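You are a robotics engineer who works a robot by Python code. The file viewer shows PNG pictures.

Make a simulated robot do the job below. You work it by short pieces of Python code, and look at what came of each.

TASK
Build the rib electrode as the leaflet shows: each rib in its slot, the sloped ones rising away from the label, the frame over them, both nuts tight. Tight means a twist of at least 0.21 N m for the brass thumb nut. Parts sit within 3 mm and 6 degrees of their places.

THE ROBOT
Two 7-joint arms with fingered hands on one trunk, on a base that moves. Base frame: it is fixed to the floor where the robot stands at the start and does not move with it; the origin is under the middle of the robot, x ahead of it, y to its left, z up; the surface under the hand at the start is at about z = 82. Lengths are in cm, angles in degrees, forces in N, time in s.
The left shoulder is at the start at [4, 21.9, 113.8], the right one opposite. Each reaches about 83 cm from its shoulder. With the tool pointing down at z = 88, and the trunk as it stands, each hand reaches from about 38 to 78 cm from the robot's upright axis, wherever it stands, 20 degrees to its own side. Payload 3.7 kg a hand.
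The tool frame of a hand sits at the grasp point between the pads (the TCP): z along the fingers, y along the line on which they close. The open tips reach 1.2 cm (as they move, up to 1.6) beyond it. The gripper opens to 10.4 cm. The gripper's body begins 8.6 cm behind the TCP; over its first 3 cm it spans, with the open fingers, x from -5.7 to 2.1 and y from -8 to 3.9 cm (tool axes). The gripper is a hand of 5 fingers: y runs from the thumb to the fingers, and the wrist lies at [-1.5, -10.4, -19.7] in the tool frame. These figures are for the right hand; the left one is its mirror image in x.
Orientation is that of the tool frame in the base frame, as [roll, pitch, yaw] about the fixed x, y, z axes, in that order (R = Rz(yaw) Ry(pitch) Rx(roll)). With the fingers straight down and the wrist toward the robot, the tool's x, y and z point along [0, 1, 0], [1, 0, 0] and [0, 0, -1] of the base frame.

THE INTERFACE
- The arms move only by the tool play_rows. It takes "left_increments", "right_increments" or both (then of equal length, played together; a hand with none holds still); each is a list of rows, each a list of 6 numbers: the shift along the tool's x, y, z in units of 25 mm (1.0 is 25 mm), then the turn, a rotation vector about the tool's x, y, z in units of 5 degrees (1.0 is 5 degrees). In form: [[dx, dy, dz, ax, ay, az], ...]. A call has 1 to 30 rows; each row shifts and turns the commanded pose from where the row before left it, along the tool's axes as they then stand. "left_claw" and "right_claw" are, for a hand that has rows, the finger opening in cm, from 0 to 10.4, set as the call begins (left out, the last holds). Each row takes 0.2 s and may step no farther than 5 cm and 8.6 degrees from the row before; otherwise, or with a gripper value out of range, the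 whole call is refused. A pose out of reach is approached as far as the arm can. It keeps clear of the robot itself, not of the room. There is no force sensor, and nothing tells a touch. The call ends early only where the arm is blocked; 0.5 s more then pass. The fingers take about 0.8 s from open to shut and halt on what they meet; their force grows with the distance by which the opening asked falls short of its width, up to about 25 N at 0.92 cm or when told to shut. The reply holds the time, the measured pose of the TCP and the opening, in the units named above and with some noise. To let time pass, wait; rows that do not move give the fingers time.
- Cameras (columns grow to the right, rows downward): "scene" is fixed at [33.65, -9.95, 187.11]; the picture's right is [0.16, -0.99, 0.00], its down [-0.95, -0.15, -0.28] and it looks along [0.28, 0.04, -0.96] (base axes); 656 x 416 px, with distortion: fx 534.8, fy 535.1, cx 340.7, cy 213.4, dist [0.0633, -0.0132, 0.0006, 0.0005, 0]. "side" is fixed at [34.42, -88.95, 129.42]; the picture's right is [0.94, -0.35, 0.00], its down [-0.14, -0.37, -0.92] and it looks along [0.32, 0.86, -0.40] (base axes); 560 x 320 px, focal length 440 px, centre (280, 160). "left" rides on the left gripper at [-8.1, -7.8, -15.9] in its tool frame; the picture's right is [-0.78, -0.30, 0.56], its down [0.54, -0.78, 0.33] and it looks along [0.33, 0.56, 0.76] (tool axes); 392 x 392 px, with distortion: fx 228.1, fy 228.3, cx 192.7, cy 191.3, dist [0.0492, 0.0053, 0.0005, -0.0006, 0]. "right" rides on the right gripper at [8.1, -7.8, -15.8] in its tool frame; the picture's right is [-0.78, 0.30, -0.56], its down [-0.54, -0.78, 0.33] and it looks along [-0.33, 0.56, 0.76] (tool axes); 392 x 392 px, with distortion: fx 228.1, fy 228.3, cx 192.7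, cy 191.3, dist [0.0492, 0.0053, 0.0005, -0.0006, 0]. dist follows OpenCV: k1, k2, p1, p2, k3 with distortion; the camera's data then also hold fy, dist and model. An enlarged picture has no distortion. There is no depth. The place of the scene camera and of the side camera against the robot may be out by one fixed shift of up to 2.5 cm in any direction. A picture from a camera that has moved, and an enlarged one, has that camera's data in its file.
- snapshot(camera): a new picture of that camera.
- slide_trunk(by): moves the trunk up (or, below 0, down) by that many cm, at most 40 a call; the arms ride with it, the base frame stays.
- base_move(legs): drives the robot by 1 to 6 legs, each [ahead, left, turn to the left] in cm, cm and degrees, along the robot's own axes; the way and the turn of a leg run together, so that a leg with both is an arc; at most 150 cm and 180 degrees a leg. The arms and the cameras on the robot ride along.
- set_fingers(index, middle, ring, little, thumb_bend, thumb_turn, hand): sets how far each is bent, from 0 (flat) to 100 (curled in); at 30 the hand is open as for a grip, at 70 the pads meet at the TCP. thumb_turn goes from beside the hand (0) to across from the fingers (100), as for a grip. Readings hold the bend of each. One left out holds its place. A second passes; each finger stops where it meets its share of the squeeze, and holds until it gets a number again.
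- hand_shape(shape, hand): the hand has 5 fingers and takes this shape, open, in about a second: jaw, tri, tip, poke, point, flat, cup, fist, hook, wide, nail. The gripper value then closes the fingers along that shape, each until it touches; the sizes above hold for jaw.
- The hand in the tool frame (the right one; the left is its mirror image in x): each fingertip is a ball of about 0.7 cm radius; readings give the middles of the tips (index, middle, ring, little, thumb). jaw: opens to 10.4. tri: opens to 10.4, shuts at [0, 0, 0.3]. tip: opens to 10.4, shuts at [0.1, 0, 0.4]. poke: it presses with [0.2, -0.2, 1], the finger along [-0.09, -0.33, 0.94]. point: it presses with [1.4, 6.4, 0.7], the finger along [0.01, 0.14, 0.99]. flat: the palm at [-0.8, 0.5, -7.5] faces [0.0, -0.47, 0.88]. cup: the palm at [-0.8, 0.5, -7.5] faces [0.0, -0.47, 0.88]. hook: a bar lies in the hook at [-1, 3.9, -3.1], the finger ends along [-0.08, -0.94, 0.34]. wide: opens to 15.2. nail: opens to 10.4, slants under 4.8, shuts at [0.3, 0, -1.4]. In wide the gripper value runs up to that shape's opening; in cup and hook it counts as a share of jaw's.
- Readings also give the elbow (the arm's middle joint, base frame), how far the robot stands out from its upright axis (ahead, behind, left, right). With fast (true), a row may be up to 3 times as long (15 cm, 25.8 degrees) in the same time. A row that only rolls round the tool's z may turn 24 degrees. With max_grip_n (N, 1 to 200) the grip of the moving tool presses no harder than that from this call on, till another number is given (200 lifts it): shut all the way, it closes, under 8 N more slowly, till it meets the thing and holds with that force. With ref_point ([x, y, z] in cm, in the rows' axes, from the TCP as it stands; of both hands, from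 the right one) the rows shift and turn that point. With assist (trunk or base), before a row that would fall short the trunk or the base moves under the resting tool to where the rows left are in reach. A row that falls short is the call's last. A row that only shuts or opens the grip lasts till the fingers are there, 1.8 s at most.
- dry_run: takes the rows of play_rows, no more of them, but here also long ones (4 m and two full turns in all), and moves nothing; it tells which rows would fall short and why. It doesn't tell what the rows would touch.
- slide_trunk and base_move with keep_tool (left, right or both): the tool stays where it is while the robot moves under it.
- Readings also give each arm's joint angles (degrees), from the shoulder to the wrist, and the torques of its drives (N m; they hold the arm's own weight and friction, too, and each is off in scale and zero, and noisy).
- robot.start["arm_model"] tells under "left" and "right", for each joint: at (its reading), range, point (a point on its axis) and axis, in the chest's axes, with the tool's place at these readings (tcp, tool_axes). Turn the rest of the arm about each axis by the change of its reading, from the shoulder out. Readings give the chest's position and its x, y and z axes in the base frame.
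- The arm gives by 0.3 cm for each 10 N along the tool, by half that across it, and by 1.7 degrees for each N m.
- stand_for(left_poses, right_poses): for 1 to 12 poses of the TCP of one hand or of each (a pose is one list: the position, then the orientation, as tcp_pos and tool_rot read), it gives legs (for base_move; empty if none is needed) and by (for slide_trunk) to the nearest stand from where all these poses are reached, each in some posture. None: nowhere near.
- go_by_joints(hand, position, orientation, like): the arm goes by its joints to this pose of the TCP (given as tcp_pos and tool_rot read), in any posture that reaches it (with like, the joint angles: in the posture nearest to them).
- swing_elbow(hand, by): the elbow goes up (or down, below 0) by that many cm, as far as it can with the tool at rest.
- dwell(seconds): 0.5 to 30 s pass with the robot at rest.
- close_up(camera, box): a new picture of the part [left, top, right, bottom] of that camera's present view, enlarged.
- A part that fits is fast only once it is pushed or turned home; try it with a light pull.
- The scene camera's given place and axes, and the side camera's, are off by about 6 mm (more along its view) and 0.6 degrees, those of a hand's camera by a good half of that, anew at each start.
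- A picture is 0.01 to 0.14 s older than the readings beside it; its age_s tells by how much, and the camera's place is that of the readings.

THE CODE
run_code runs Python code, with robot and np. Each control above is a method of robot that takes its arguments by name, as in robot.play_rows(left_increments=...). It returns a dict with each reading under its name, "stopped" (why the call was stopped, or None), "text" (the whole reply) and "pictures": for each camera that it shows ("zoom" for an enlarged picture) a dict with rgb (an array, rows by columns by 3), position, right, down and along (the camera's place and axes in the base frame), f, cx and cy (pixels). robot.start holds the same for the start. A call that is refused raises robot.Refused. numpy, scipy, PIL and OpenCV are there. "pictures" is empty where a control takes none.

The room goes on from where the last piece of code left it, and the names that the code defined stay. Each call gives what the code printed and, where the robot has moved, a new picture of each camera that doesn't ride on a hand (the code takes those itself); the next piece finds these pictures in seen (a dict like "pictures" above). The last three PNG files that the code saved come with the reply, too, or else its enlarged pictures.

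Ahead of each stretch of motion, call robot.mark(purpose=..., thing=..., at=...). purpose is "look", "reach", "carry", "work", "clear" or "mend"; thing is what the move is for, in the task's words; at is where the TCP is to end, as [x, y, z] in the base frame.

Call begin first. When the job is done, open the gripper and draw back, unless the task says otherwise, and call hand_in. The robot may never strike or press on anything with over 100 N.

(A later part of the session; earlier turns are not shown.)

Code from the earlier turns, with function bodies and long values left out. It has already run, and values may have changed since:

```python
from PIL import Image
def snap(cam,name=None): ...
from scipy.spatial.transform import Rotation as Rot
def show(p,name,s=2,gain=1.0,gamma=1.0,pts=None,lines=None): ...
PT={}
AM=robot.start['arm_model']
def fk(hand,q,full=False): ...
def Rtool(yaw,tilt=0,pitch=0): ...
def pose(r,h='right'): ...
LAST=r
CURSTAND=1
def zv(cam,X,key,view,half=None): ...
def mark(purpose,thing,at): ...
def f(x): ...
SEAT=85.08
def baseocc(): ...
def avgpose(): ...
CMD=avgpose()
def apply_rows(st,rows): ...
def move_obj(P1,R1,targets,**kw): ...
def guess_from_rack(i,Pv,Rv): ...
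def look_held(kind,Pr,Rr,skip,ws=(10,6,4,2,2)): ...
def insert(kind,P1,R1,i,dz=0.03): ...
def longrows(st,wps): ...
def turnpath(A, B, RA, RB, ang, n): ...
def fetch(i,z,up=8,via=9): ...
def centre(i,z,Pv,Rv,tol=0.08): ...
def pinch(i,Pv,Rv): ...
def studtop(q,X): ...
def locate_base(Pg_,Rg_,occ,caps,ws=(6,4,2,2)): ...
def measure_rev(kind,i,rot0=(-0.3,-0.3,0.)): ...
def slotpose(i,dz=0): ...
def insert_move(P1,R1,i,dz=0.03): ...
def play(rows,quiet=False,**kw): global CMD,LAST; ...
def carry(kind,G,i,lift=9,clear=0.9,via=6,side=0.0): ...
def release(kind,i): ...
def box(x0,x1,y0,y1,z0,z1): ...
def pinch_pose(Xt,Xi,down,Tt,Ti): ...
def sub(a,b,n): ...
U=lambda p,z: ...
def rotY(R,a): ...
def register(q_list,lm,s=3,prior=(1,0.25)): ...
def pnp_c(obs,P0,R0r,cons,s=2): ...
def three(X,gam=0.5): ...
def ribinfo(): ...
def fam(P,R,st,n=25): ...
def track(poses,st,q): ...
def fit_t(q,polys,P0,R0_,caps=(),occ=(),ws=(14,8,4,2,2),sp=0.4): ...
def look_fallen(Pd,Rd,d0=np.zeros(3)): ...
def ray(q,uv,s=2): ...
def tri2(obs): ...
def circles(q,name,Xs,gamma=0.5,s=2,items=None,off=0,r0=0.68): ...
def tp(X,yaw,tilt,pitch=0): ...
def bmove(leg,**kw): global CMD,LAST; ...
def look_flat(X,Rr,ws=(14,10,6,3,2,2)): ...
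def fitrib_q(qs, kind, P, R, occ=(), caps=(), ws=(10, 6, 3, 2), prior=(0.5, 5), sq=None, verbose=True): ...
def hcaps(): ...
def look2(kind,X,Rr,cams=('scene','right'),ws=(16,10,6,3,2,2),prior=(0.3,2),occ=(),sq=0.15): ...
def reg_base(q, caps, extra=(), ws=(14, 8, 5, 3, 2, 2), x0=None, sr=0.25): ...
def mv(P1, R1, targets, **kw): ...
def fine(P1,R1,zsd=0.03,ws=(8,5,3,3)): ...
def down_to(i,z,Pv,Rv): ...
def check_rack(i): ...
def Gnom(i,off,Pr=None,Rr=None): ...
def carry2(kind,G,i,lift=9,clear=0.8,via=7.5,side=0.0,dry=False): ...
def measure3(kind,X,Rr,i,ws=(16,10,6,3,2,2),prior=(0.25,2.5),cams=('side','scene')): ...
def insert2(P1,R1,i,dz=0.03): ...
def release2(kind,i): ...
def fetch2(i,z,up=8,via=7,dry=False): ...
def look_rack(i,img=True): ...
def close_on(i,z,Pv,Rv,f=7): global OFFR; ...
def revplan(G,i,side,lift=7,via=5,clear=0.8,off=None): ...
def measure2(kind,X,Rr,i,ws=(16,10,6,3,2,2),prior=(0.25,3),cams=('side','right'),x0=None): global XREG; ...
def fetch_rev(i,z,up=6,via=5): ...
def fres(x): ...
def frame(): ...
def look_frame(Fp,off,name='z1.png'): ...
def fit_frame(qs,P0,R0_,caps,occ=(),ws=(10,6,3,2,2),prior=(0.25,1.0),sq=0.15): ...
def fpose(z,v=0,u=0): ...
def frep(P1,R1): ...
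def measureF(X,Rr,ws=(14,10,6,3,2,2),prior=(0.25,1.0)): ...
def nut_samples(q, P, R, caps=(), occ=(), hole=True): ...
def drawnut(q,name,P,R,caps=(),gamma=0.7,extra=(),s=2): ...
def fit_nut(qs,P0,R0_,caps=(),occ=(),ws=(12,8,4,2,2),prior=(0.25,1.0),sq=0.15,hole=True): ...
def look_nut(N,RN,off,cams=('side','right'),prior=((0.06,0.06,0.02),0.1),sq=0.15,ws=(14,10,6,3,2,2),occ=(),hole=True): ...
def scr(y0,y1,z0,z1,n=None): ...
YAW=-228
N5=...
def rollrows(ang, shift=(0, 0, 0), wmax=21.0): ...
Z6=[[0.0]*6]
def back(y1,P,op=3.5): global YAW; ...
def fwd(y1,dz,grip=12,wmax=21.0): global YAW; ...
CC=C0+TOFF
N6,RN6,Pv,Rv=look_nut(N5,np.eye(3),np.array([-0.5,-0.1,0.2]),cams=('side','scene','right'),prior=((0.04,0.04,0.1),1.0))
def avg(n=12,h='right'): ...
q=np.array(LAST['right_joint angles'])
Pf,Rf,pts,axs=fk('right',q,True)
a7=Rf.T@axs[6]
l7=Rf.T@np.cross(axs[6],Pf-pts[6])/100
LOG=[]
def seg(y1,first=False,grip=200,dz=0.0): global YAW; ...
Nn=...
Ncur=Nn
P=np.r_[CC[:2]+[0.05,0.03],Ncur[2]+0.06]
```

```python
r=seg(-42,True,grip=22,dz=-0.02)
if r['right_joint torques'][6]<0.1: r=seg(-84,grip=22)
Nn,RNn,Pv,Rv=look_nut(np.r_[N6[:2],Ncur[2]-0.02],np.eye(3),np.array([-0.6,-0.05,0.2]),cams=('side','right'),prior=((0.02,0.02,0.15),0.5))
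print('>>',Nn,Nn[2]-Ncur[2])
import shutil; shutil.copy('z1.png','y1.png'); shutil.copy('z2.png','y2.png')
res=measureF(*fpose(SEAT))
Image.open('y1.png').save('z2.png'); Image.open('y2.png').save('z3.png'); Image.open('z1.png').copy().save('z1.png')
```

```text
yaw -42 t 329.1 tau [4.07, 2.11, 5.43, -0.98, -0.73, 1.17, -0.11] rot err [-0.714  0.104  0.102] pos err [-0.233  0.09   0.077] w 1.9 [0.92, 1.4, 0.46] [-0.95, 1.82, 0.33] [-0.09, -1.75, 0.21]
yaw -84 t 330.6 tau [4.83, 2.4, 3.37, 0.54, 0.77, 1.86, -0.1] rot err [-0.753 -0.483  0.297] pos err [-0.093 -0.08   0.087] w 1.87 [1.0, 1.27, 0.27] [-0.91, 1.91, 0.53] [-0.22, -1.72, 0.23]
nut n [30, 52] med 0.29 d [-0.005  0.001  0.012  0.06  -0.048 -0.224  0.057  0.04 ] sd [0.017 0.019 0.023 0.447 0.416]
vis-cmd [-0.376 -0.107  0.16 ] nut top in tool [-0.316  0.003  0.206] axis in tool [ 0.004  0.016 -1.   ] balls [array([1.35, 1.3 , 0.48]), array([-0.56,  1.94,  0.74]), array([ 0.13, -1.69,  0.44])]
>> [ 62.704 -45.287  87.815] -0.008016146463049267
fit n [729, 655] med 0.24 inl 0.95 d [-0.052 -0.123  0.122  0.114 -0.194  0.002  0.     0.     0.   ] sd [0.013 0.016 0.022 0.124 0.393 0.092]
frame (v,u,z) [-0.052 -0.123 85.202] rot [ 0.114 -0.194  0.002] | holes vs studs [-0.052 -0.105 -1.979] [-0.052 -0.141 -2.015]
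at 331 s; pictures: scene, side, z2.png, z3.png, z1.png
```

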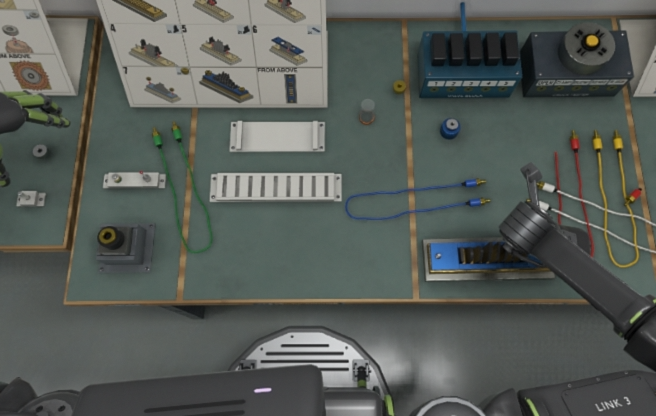

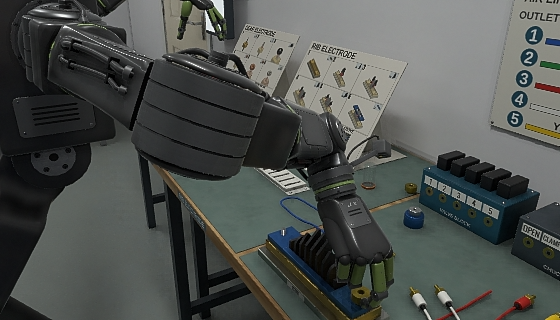

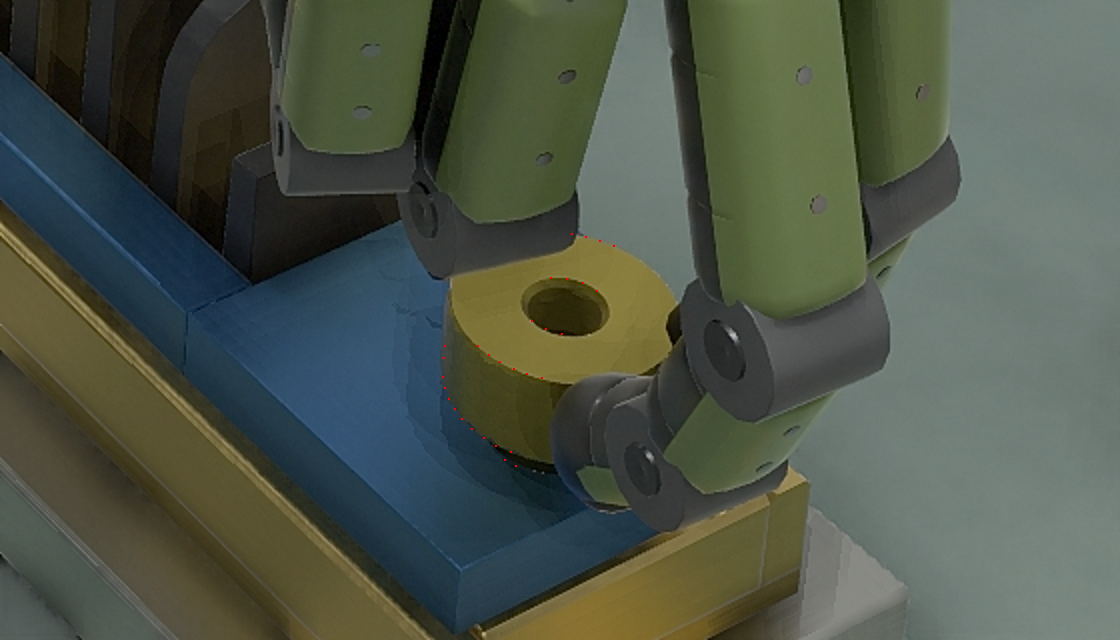

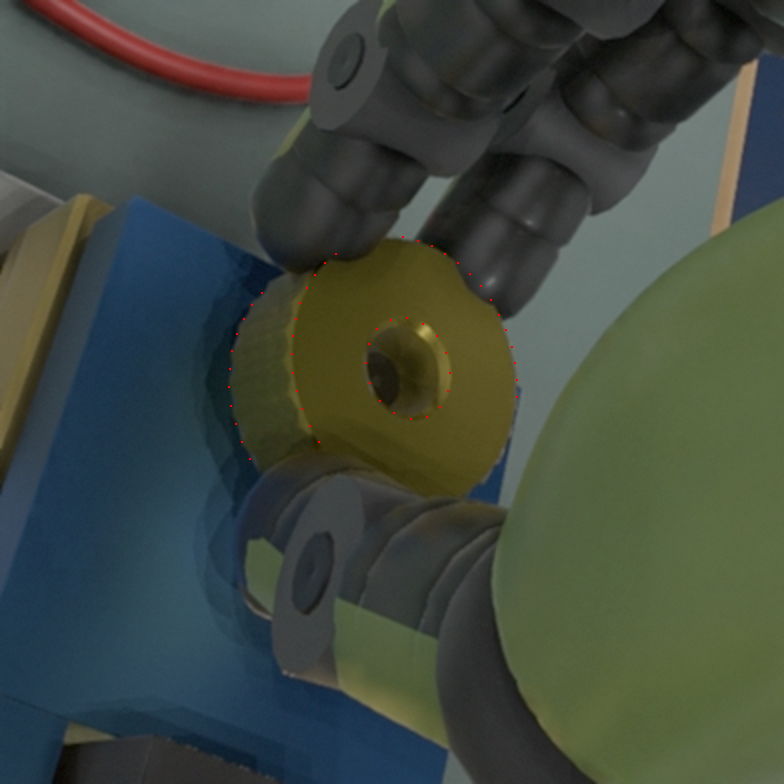

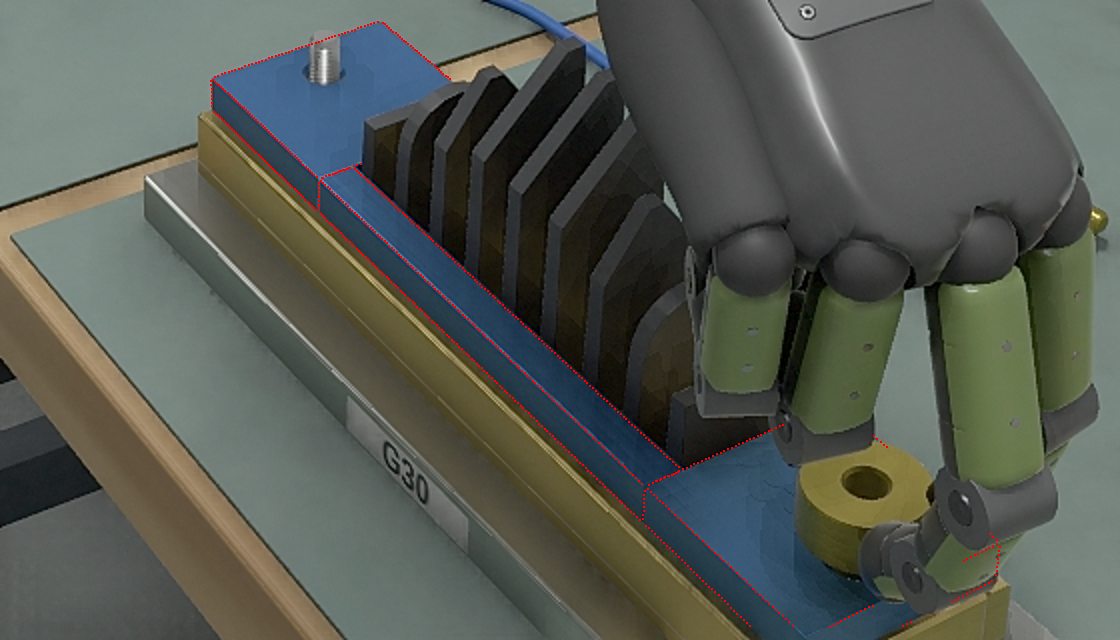

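```python
def rd(n):
    global LAST
    out=[]
    for i in range(n):
        r=robot.dwell(seconds=0.5); LAST=r; out.append(np.r_[r['right_joint torques'],r['right_joint angles'],r['right_tcp_pos'],Rot.from_matrix(pose(r)[1]@CMD[1].T).as_rotvec(degrees=True)])
    return np.array(out)
def vec(r): return np.r_[r['right_joint torques'],r['right_joint angles'],r['right_tcp_pos'],Rot.from_matrix(pose(r)[1]@CMD[1].T).as_rotvec(degrees=True)]
A=np.vstack([vec(LAST),rd(2)])
hA=snap('right'); sA=zv('side',[Ncur-[0,0,0.9]],'nA','dx',47); hzA=zv('right',[Ncur-[0,0,0.9]],'hA','dx',70)
r=play(Z6,right_claw=3.5)
B=np.vstack([vec(LAST),rd(1)])
hB=snap('right'); sB=zv('side',[Ncur-[0,0,0.9]],'nB','dx',47); hzB=zv('right',[Ncur-[0,0,0.9]],'hB','dx',70)
np.set_printoptions(linewidth=200)
print(A[:,:7]); print(B[:,:7]); print(A[:,14:]); print(B[:,14:])
def jac(q):
    Pf,Rf,pts,axs=fk('right',q,True)
    return np.array([np.r_[Rf.T@np.cross(axs[i],Pf-pts[i])/100,Rf.T@axs[i]] for i in range(7)])
def wrench(dt,q,sg=(0.3,0.3,0.2,0.15,0.06,0.06,0.03),pm=0.15):
    J=jac(q); Wt=np.diag(1/np.array(sg)); Pm=np.diag([0.02,0.02,0.02,1/pm,1/pm,0.2])
    Cv=np.linalg.inv(J.T@Wt@Wt@J+Pm@Pm); w=Cv@J.T@Wt@Wt@dt
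    print('wrench (tool)',w,'sd',np.sqrt(np.diag(Cv)),'res',dt-J@w); return w
w=wrench(A[:,:7].mean(0)-B[:,:7].mean(0),A[:,7:14].mean(0))
Nn2,RNn,Pv,Rv=look_nut(np.r_[N6[:2],Ncur[2]-0.01],np.eye(3),np.array([-0.6,-0.05,0.2]),cams=('side','right'),prior=((0.02,0.02,0.15),0.5)); print(Nn2)
```

```text
t 332.9 stopped None | pos [63.0, -45.1, 87.97] rot [179.4, 0.1, 6.0] w 3.57 tri [56.0, 56.0, 96.0, 97.0, 56.0, 100.0]
 tips [0.92, 2.52, 0.45] [-0.06, -2.58, 0.27] mid [-0.86, 2.46, 0.42] q [83.2, 81.9, -107.8, 116.4, -130.0, 94.8, -45.1] elbow [40.53, -53.13, 118.49]
 tau [7.02, 1.04, 5.31, 0.48, -0.55, 0.38, -0.04] base [21.16, -2.67, 9.8] chest [21.37, -2.63, 120.08]
[[ 4.83  2.4   3.37  0.54  0.77  1.86 -0.1 ]
 [ 5.2   2.16  3.42  0.71  0.76  1.78 -0.11]
 [ 5.14  2.55  3.19  1.08  0.9   1.89 -0.13]]
[[ 7.02  1.04  5.31  0.48 -0.55  0.38 -0.04]
 [ 7.16  0.17  5.18  0.02 -0.54  0.41 -0.03]]
[[ 63.3   -45.22   87.95   -0.753  -0.483   0.297]
 [ 63.28  -45.22   87.96   -0.753  -0.483   0.297]
 [ 63.33  -45.23   87.96   -0.753  -0.483   0.197]]
[[ 63.    -45.1    87.97   -0.607   0.037   0.001]
 [ 63.03  -45.1    87.96   -0.607   0.037   0.001]]
wrench (tool) [-7.853 -0.901 -2.035 -0.028 -0.097  0.316] sd [0.589 0.455 0.619 0.112 0.114 0.072] res [-0.039 -0.247  0.038 -0.058  0.009  0.012 -0.002]
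nut n [40, 85] med 0.33 d [ 0.003 -0.001 -0.001  0.085 -0.037  0.129 -0.039  0.01 ] sd [0.016 0.018 0.021 0.406 0.395]
vis-cmd [-0.729 -0.011  0.19 ] nut top in tool [0.034 0.14  0.243] axis in tool [-0.007  0.012 -1.   ] balls [array([0.92, 2.41, 0.63]), array([-0.86,  2.35,  0.6 ]), array([-0.06, -2.69,  0.45])]
[ 62.712 -45.29   87.812]
at 333 s; pictures: scene, side, z1.png, z2.png
```

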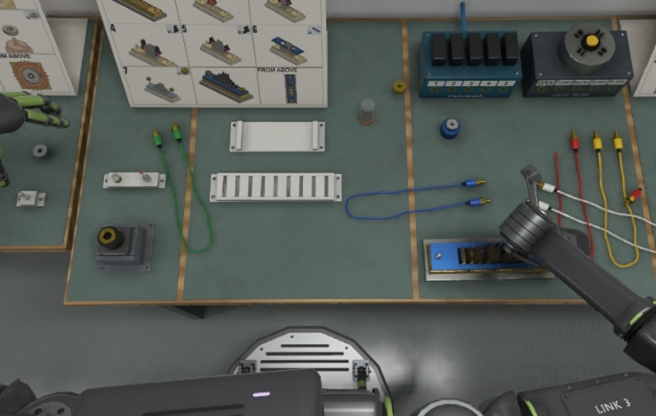

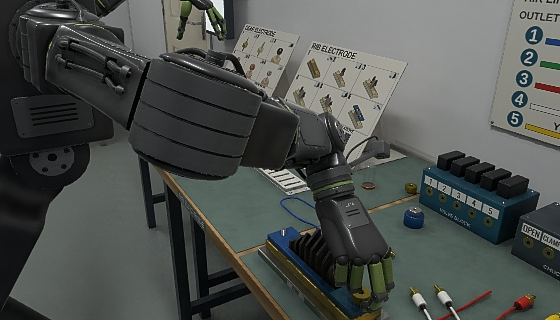

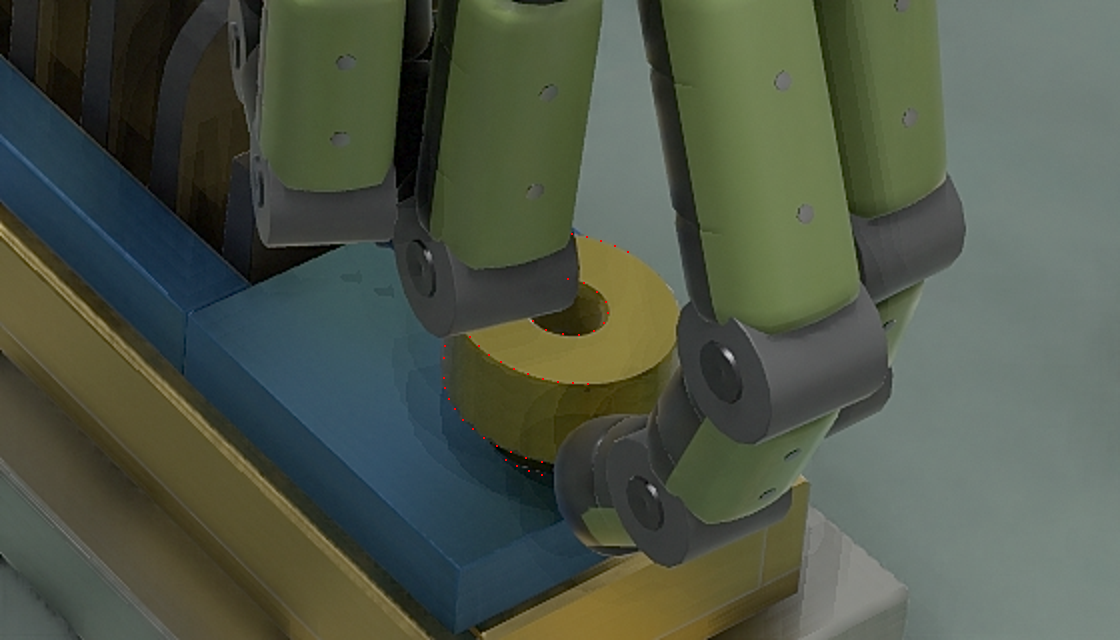

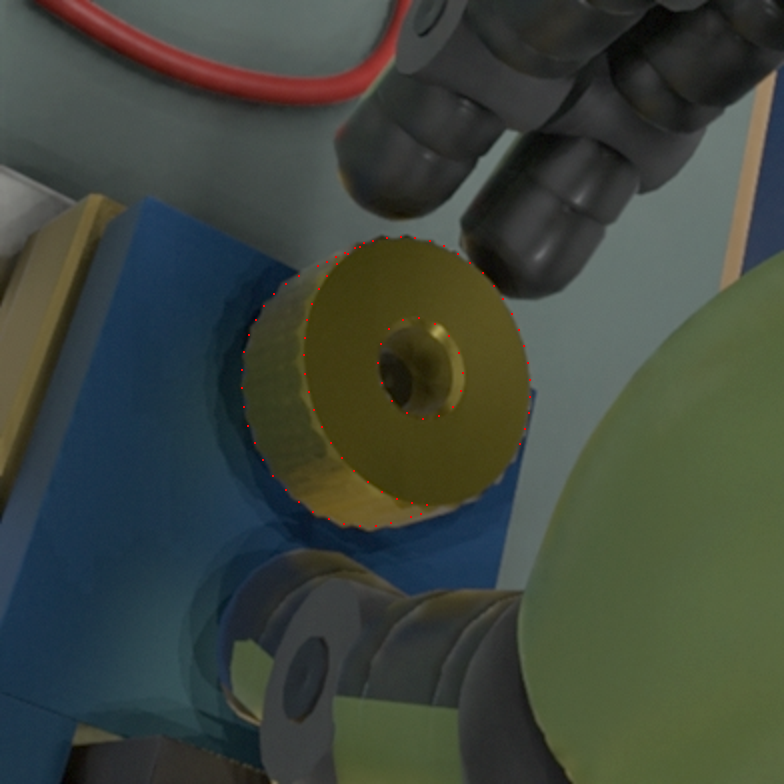

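```python
mark('work','brass thumb nut',CMD[0])
r=seg(-116,True,grip=200)
A=np.vstack([vec(LAST),rd(1)])
hzA=zv('right',[Ncur-[0,0,0.9]],'hA','dx',45); show(hzA,'z3.png',s=2,gamma=0.7)
mark('clear','brass thumb nut',CMD[0])
r=play(Z6,right_claw=3.5)
B=np.vstack([vec(LAST)])
print(A[:,:7]); print(B[:,:7]); print(A[:,14:]); print(B[:,14:])
w=wrench(A[:,:7].mean(0)-B[:,:7].mean(0),A[:,7:14].mean(0))
Nn3,RNn,Pv,Rv=look_nut(np.r_[N6[:2],Nn2[2]],np.eye(3),np.array([-0.7,-0.05,0.2]),cams=('side','right'),prior=((0.02,0.02,0.15),0.5)); print(Nn3)
```

```text
yaw -116 t 335.7 tau [7.97, 1.43, 4.53, -0.28, 0.19, 1.32, 0.06] rot err [-0.584  0.171  0.399] pos err [-0.283 -0.11   0.077] w 1.71 [1.09, 1.56, 0.42] [-0.81, 1.81, 0.31] [-0.65, -1.58, 0.27]
t 337.5 stopped None | pos [63.11, -45.35, 87.86] rot [179.5, -0.1, -25.9] w 3.7 tri [56.0, 56.0, 96.0, 97.0, 54.0, 100.0]
 tips [0.94, 2.48, 0.4] [-0.1, -2.55, 0.14] mid [-0.87, 2.51, 0.38] q [84.6, 74.0, -107.3, 103.4, -111.4, 103.3, -22.2] elbow [44.44, -51.47, 118.8]
 tau [8.95, 0.08, 5.21, -0.06, -0.3, 0.58, -0.04] base [21.17, -2.67, 9.8] chest [21.4, -2.52, 120.05]
[[ 7.97  1.43  4.53 -0.28  0.19  1.32  0.06]
 [ 8.02  1.45  4.4  -0.32  0.18  1.22  0.09]]
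[[ 8.95  0.08  5.21 -0.06 -0.3   0.58 -0.04]]
[[ 63.11  -45.25   87.94   -0.584   0.171   0.399]
 [ 63.1   -45.23   87.93   -0.627   0.082   0.299]]
[[ 63.11  -45.35   87.86   -0.493   0.129   0.1  ]]
wrench (tool) [-2.3    2.21  -0.611  0.056 -0.076  0.268] sd [0.513 0.511 0.567 0.118 0.101 0.065] res [-0.102  0.078  0.105 -0.046  0.009 -0.003 -0.004]
nut n [82] med 0.32 d [ 0.001  0.001 -0.005  0.08  -0.106  0.044  0.032 -0.005] sd [0.02  0.02  0.113 0.449 0.417]
vis-cmd [-0.744 -0.082  0.205] nut top in tool [0.083 0.03  0.261] axis in tool [-0.001  0.013 -1.   ] balls [array([0.89, 2.48, 0.56]), array([-0.92,  2.51,  0.54]), array([-0.15, -2.55,  0.3 ])]
[ 62.709 -45.288  87.807]
at 338 s; pictures: scene, side, z3.png, z1.png, z2.png
```

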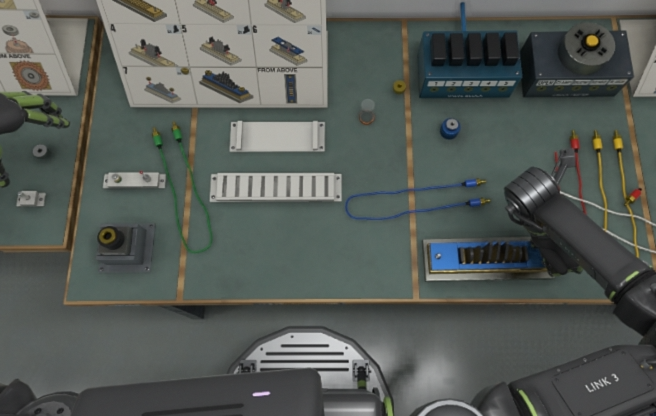

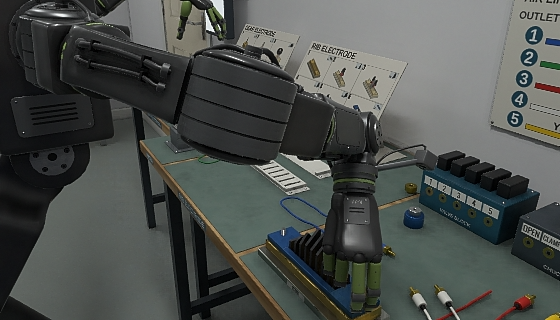

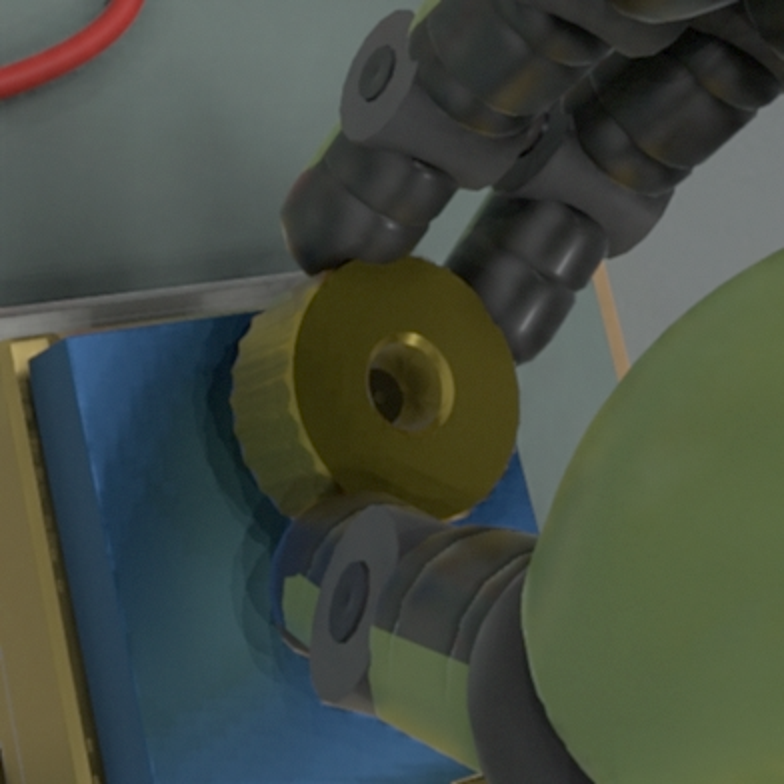

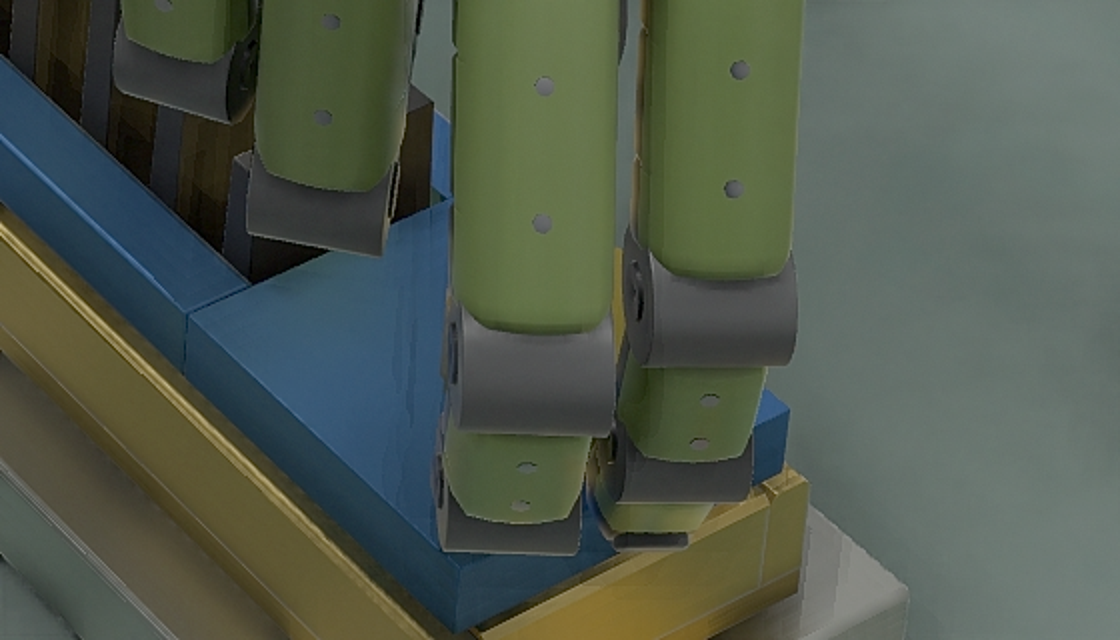

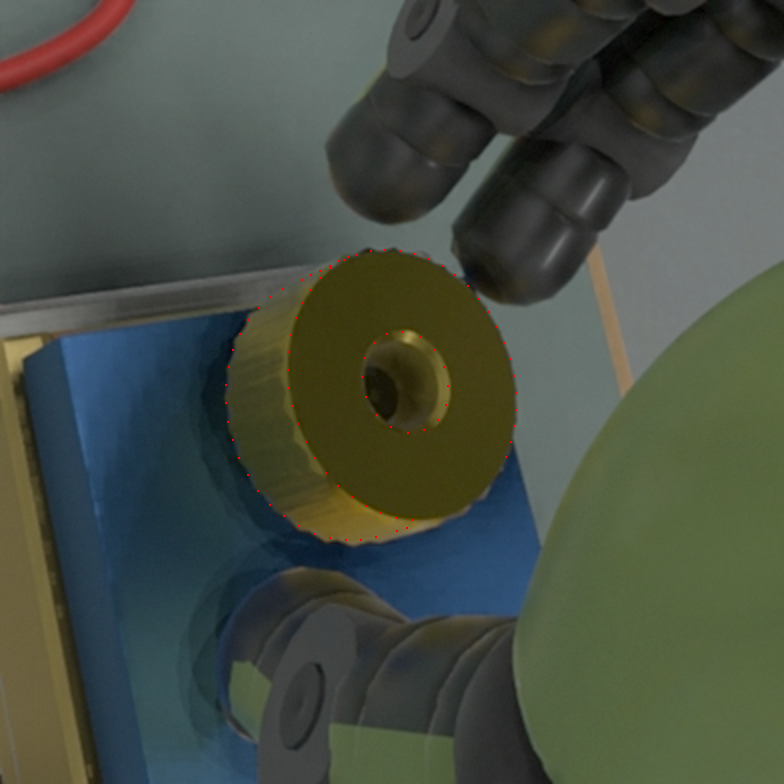

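```python
mark('work','brass thumb nut',CMD[0]+CMD[1]@[0.28,0,0])
r=play([[0.28/2.5,0,-0.03/2.5,0,0,0]],quiet=True)
r=seg(-150,True,grip=200); A1=vec(r)
if r['right_fingertips'][4][0]>-0.9: r=seg(-184,grip=200)
A=np.vstack([vec(LAST),rd(2)])
hzA=zv('right',[Ncur-[0,0,0.9]],'hA','dx',45); show(hzA,'z3.png',s=2,gamma=0.7)
mark('clear','brass thumb nut',CMD[0])
r=play(Z6,right_claw=3.6)
B=np.vstack([vec(LAST),rd(1)])
print(A[:,:7]); print(B[:,:7]); print(A[:,14:]); print(B[:,14:])
def wrench2(dt,q,sg=(0.25,0.35,0.15,0.25,0.05,0.05,0.015),pm=0.04,c=(0,0,0.008)):
    Pf,Rf,pts,axs=fk('right',q,True); Pf=Pf+Rf@np.array(c)*100
    J=np.array([np.r_[Rf.T@np.cross(axs[i],Pf-pts[i])/100,Rf.T@axs[i]] for i in range(7)])
    Wt=np.diag(1/np.hypot(np.array(sg),0.05*dt)); Pm=np.diag([0.02,0.02,0.02,1/pm,1/pm,0.2])
    Cv=np.linalg.inv(J.T@Wt@Wt@J+Pm@Pm); w=Cv@J.T@Wt@Wt@dt
    print('wrench (tool)',w,'sd',np.sqrt(np.diag(Cv)),'res',dt-J@w); return w
w=wrench(A[:,:7].mean(0)-B[:,:7].mean(0),A[:,7:14].mean(0)); w=wrench2(A[:,:7].mean(0)-B[:,:7].mean(0),A[:,7:14].mean(0))
Nn4,RNn,Pv,Rv=look_nut(np.r_[N6[:2],Nn2[2]],np.eye(3),np.array([-0.7,-0.05,0.2]),cams=('side','right'),prior=((0.02,0.02,0.15),0.5)); print(Nn4)
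```

```text
yaw -150 t 340.5 tau [9.08, -1.23, 5.5, 1.39, 2.06, 0.66, -0.16] rot err [-0.72   0.045  0.298] pos err [-0.014 -0.557 -0.023] w 1.87 [1.01, 1.16, 0.31] [-0.65, 1.94, 0.4] [-0.27, -1.66, 0.24]
yaw -184 t 342.0 tau [15.12, -8.48, 11.16, 2.72, 2.95, -3.22, -0.74] rot err [-1.033  0.976 -0.209] pos err [-1.254 -1.107  0.197] w 0.43 [0.25, 0.58, 0.4] [-0.71, 1.19, 0.39] [0.94, 0.3, -0.19]
t 344.4 stopped None | pos [63.31, -45.43, 88.11] rot [-180.0, -0.2, -93.9] w 3.99 tri [56.0, 56.0, 95.0, 96.0, 54.0, 100.0]
 tips [0.86, 2.5, 0.38] [-0.08, -2.78, 0.31] mid [-0.94, 2.51, 0.39] q [79.5, 69.0, -99.4, 74.4, -76.9, 105.7, 18.9] elbow [46.73, -49.85, 117.73]
 tau [10.4, 1.28, 4.95, -1.09, 0.19, 0.63, -0.09] base [21.18, -2.66, 9.8] chest [21.33, -2.55, 120.25]
[[15.12 -8.48 11.16  2.72  2.95 -3.22 -0.74]
 [14.9  -5.41 10.01  0.14  1.25 -2.75 -0.51]
 [14.81 -5.15  9.91  0.    1.15 -2.8  -0.51]]
[[10.4   1.28  4.95 -1.09  0.19  0.63 -0.09]
 [10.21  2.05  4.93 -0.46  0.18  0.59 -0.03]]
[[ 62.39  -46.37   88.09   -1.033   0.976  -0.209]
 [ 62.59  -45.86   87.95   -0.741   0.854  -0.106]
 [ 62.6   -45.85   87.97   -0.742   0.854  -0.006]]
[[ 63.31  -45.43   88.11   -0.2     0.014   0.1  ]
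 [ 63.35  -45.44   88.11   -0.392   0.128  -0.   ]]
wrench (tool) [-12.744 -14.296   0.938  -0.06    0.135   0.024] sd [0.377 0.625 0.531 0.134 0.079 0.052] res [-0.319 -0.26   0.168 -0.02  -0.015  0.015  0.004]
wrench (tool) [-11.928 -13.674   1.139  -0.002   0.016   0.136] sd [0.404 0.592 0.872 0.04  0.039 0.049] res [-0.223 -0.775  0.221  0.184 -0.056  0.099  0.009]
nut n [56, 82] med 0.54 d [ 0.011 -0.001  0.134 -0.075 -0.126  0.274 -0.056 -0.116] sd [0.017 0.018 0.023 0.404 0.416]
vis-cmd [-0.974  0.006  0.316] nut top in tool [ 0.027 -0.052  0.263] axis in tool [ 0.006  0.004 -1.   ] balls [array([0.86, 2.58, 0.54]), array([-0.94,  2.59,  0.55]), array([-0.02, -2.52,  0.46])]
[ 62.72  -45.289  87.946]
at 345 s; pictures: scene, side, z3.png, z1.png, z2.png
```

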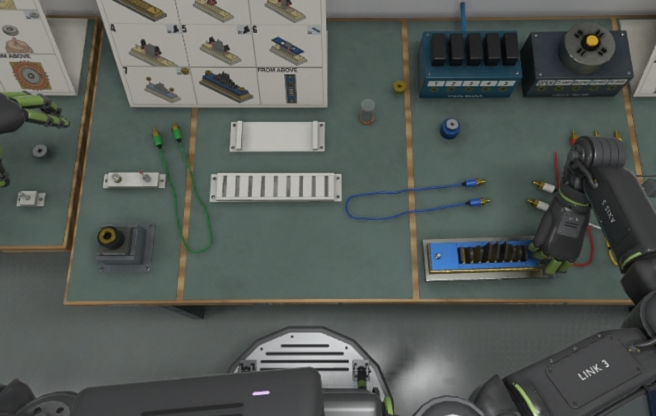

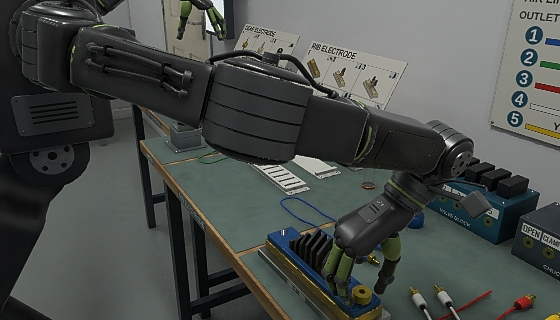

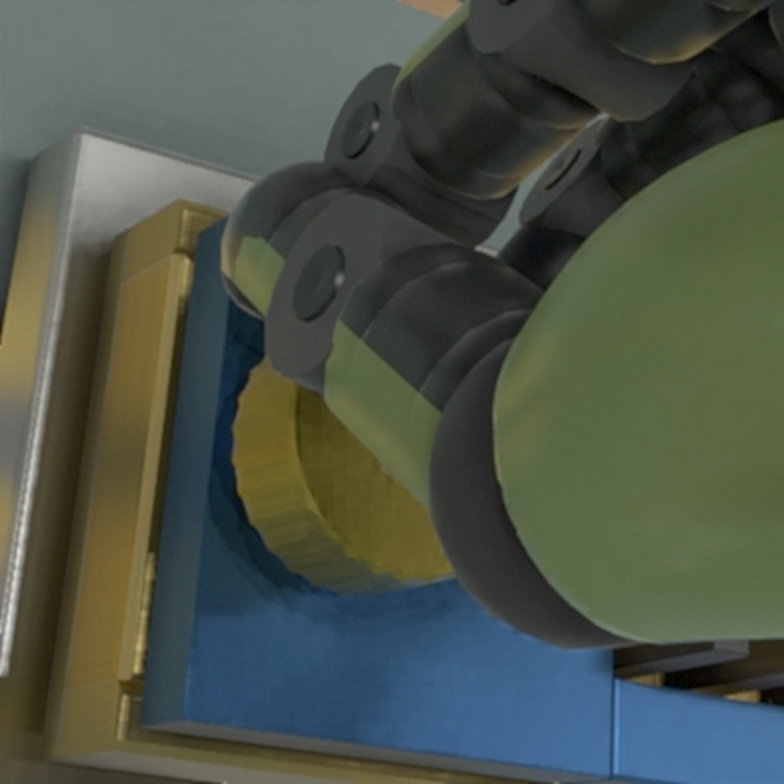

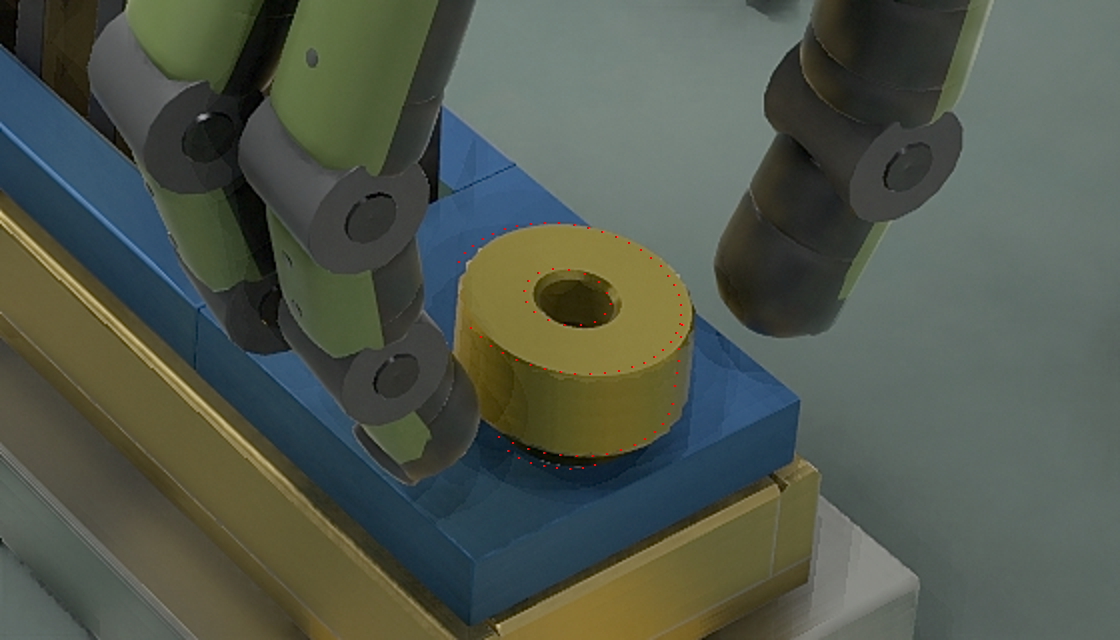

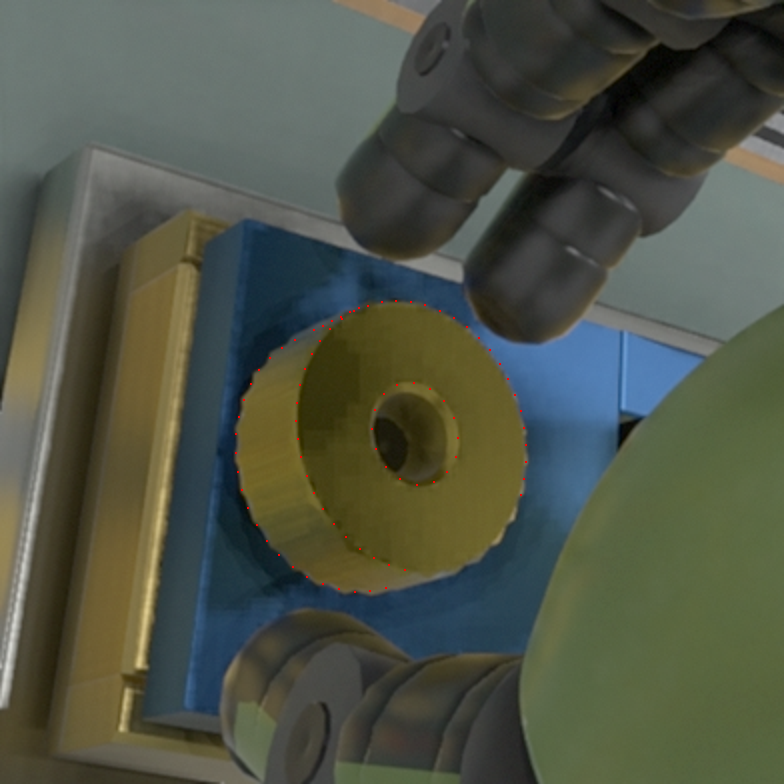

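```python
base150=(np.array([8.95,0.08,5.21,-0.06,-0.3,0.58,-0.04])+B[:,:7].mean(0))/2
w=wrench(A1[:7]-base150,A1[7:14]); w=wrench2(A1[:7]-base150,A1[7:14],sg=(0.5,0.7,0.2,0.4,0.1,0.08,0.02))
w=wrench2(np.array([5.06,2.37,3.33,0.78,0.81,1.84,-0.113])-np.array([7.09,0.6,5.25,0.25,-0.545,0.395,-0.035]),np.array([83.2,81.9,-107.8,116.4,-130.0,94.8,-45.1]))
res=measureF(*fpose(SEAT)); print(res)
```

```text
wrench (tool) [-8.387 -1.038 -1.107 -0.071 -0.15   0.358] sd [0.436 0.57  0.537 0.127 0.088 0.058] res [-0.1   -0.227  0.04  -0.163  0.015  0.011 -0.007]
wrench (tool) [-8.787 -0.729 -1.322 -0.001 -0.003  0.304] sd [0.58  0.372 0.617 0.04  0.04  0.044] res [-0.123 -0.211  0.025 -0.278  0.02   0.004 -0.001]
wrench (tool) [-7.989 -0.826 -2.08  -0.003 -0.004  0.296] sd [0.392 0.421 0.634 0.039 0.039 0.032] res [-0.052 -0.263  0.021 -0.081  0.005  0.021 -0.   ]
fit n [789, 868] med 0.24 inl 0.91 d [ 0.054 -0.079  0.088 -0.005 -0.097  0.642  0.     0.     0.   ] sd [0.01  0.017 0.017 0.094 0.31  0.07 ]
frame (v,u,z) [ 0.054 -0.079 85.168] rot [-0.005 -0.097  0.642] | holes vs studs [-0.061 -0.061 -2.035] [ 0.169 -0.096 -2.028]
(array([ 60.811, -35.258,  85.168]), array([[ 0.979, -0.204, -0.002],
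       [ 0.204,  0.979, -0.   ],
       [ 0.002, -0.   ,  1.   ]]))
at 345 s; pictures: z1.png, z2.png
```

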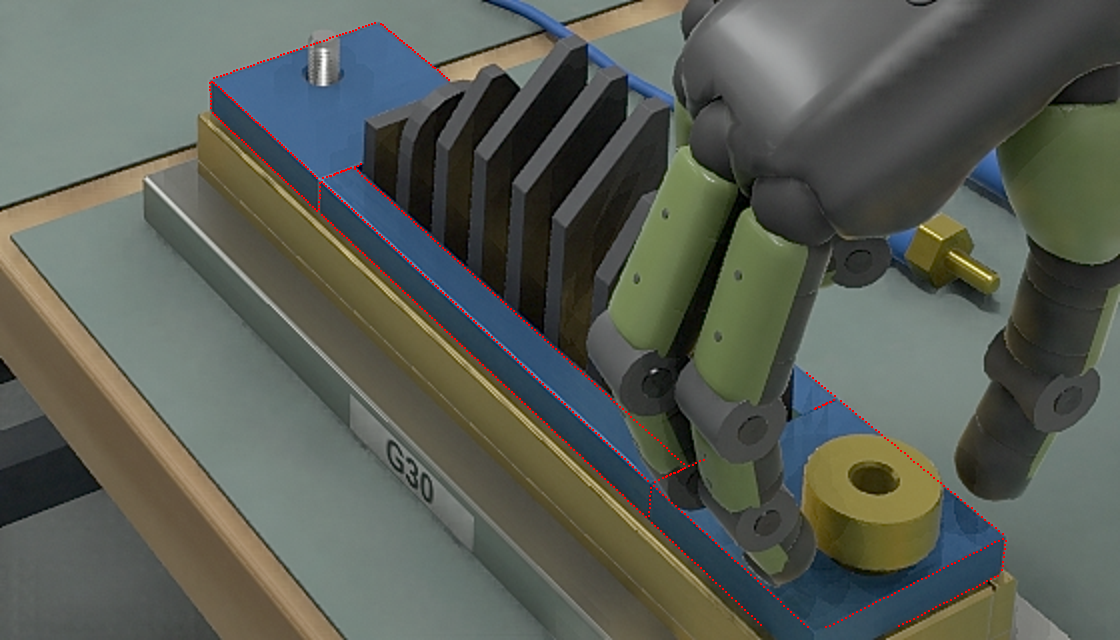

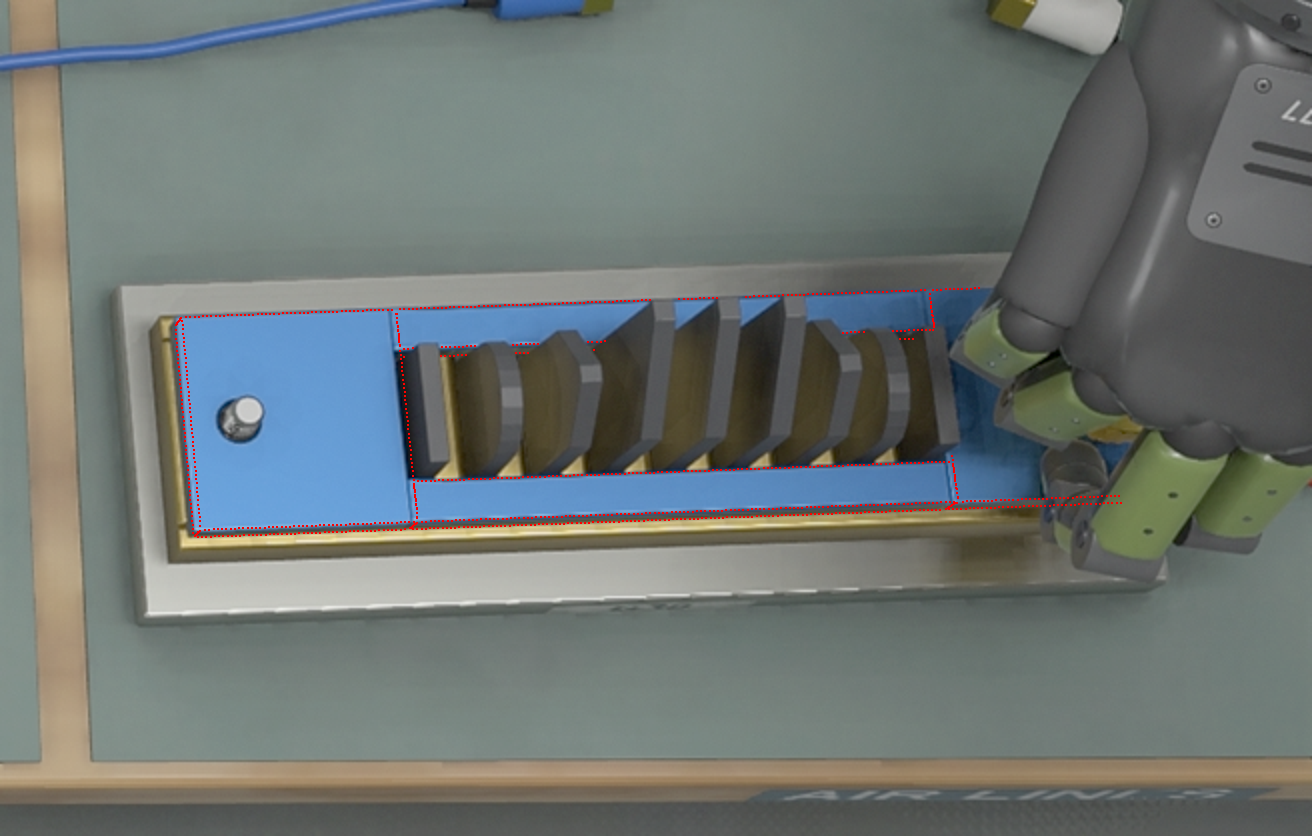

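```python
q=zv('side',[N5-[0,0,0.9]],'tmp','dx',47)
def ray(q,uv,s=2):
    u=(uv[0]+.5)/s-.5; v=(uv[1]+.5)/s-.5
    d=np.array(q['along'])+np.array(q['right'])*(u-q['cx'])/q['f']+np.array(q['down'])*(v-q['cy'])/q['f']; return np.array(q['position']),d/np.linalg.norm(d)
Pv0=np.array([62.693,-45.215,88.449]); Rv0=Rtool(0)
for nm,uv,xs in (('lit PIP',(932,208),(-4.8,-5.2)),('lit DIP',(741,185),(-4.5,-4.9)),('ring PIP',(885,243),(-3.3,-3.6)),('thumb IP',(345,256),(-0.7,-0.9))):
    o,d=ray(q,uv); o=Rv0.T@(o-Pv0); d=Rv0.T@d
    print(nm,[np.round(o+d*(x-o[0])/d[0],2) for x in xs])
print(AM['right']['range'], CURSTAND)
print(PT['nutF'])
qa=zv('scene',[np.array(PT['nutF'])],'f_scene','fx',60); qb=zv('side',[np.array(PT['nutF'])],'f_side','fx',60)
show(qa,'z1.png',s=2,gamma=0.7); show(qb,'z2.png',s=2,gamma=0.7)
```

```text
lit PIP [array([-4.8 ,  1.39, -4.05]), array([-5.2 ,  1.07, -4.45])]
lit DIP [array([-4.5 , -0.88, -4.77]), array([-4.9 , -1.17, -5.16])]
ring PIP [array([-3.3 ,  2.  , -2.24]), array([-3.6 ,  1.77, -2.54])]
thumb IP [array([-0.7 , -3.36, -1.58]), array([-0.9 , -3.48, -1.77])]
[[-66.0, 170.0], [-23.0, 147.0], [-147.0, 147.0], [2.0, 144.0], [-164.0, 164.0], [-115.0, 115.0], [-172.0, 172.0]] 1
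[ 95.129 -12.984  83.647]
at 345 s; pictures: z1.png, z2.png
```

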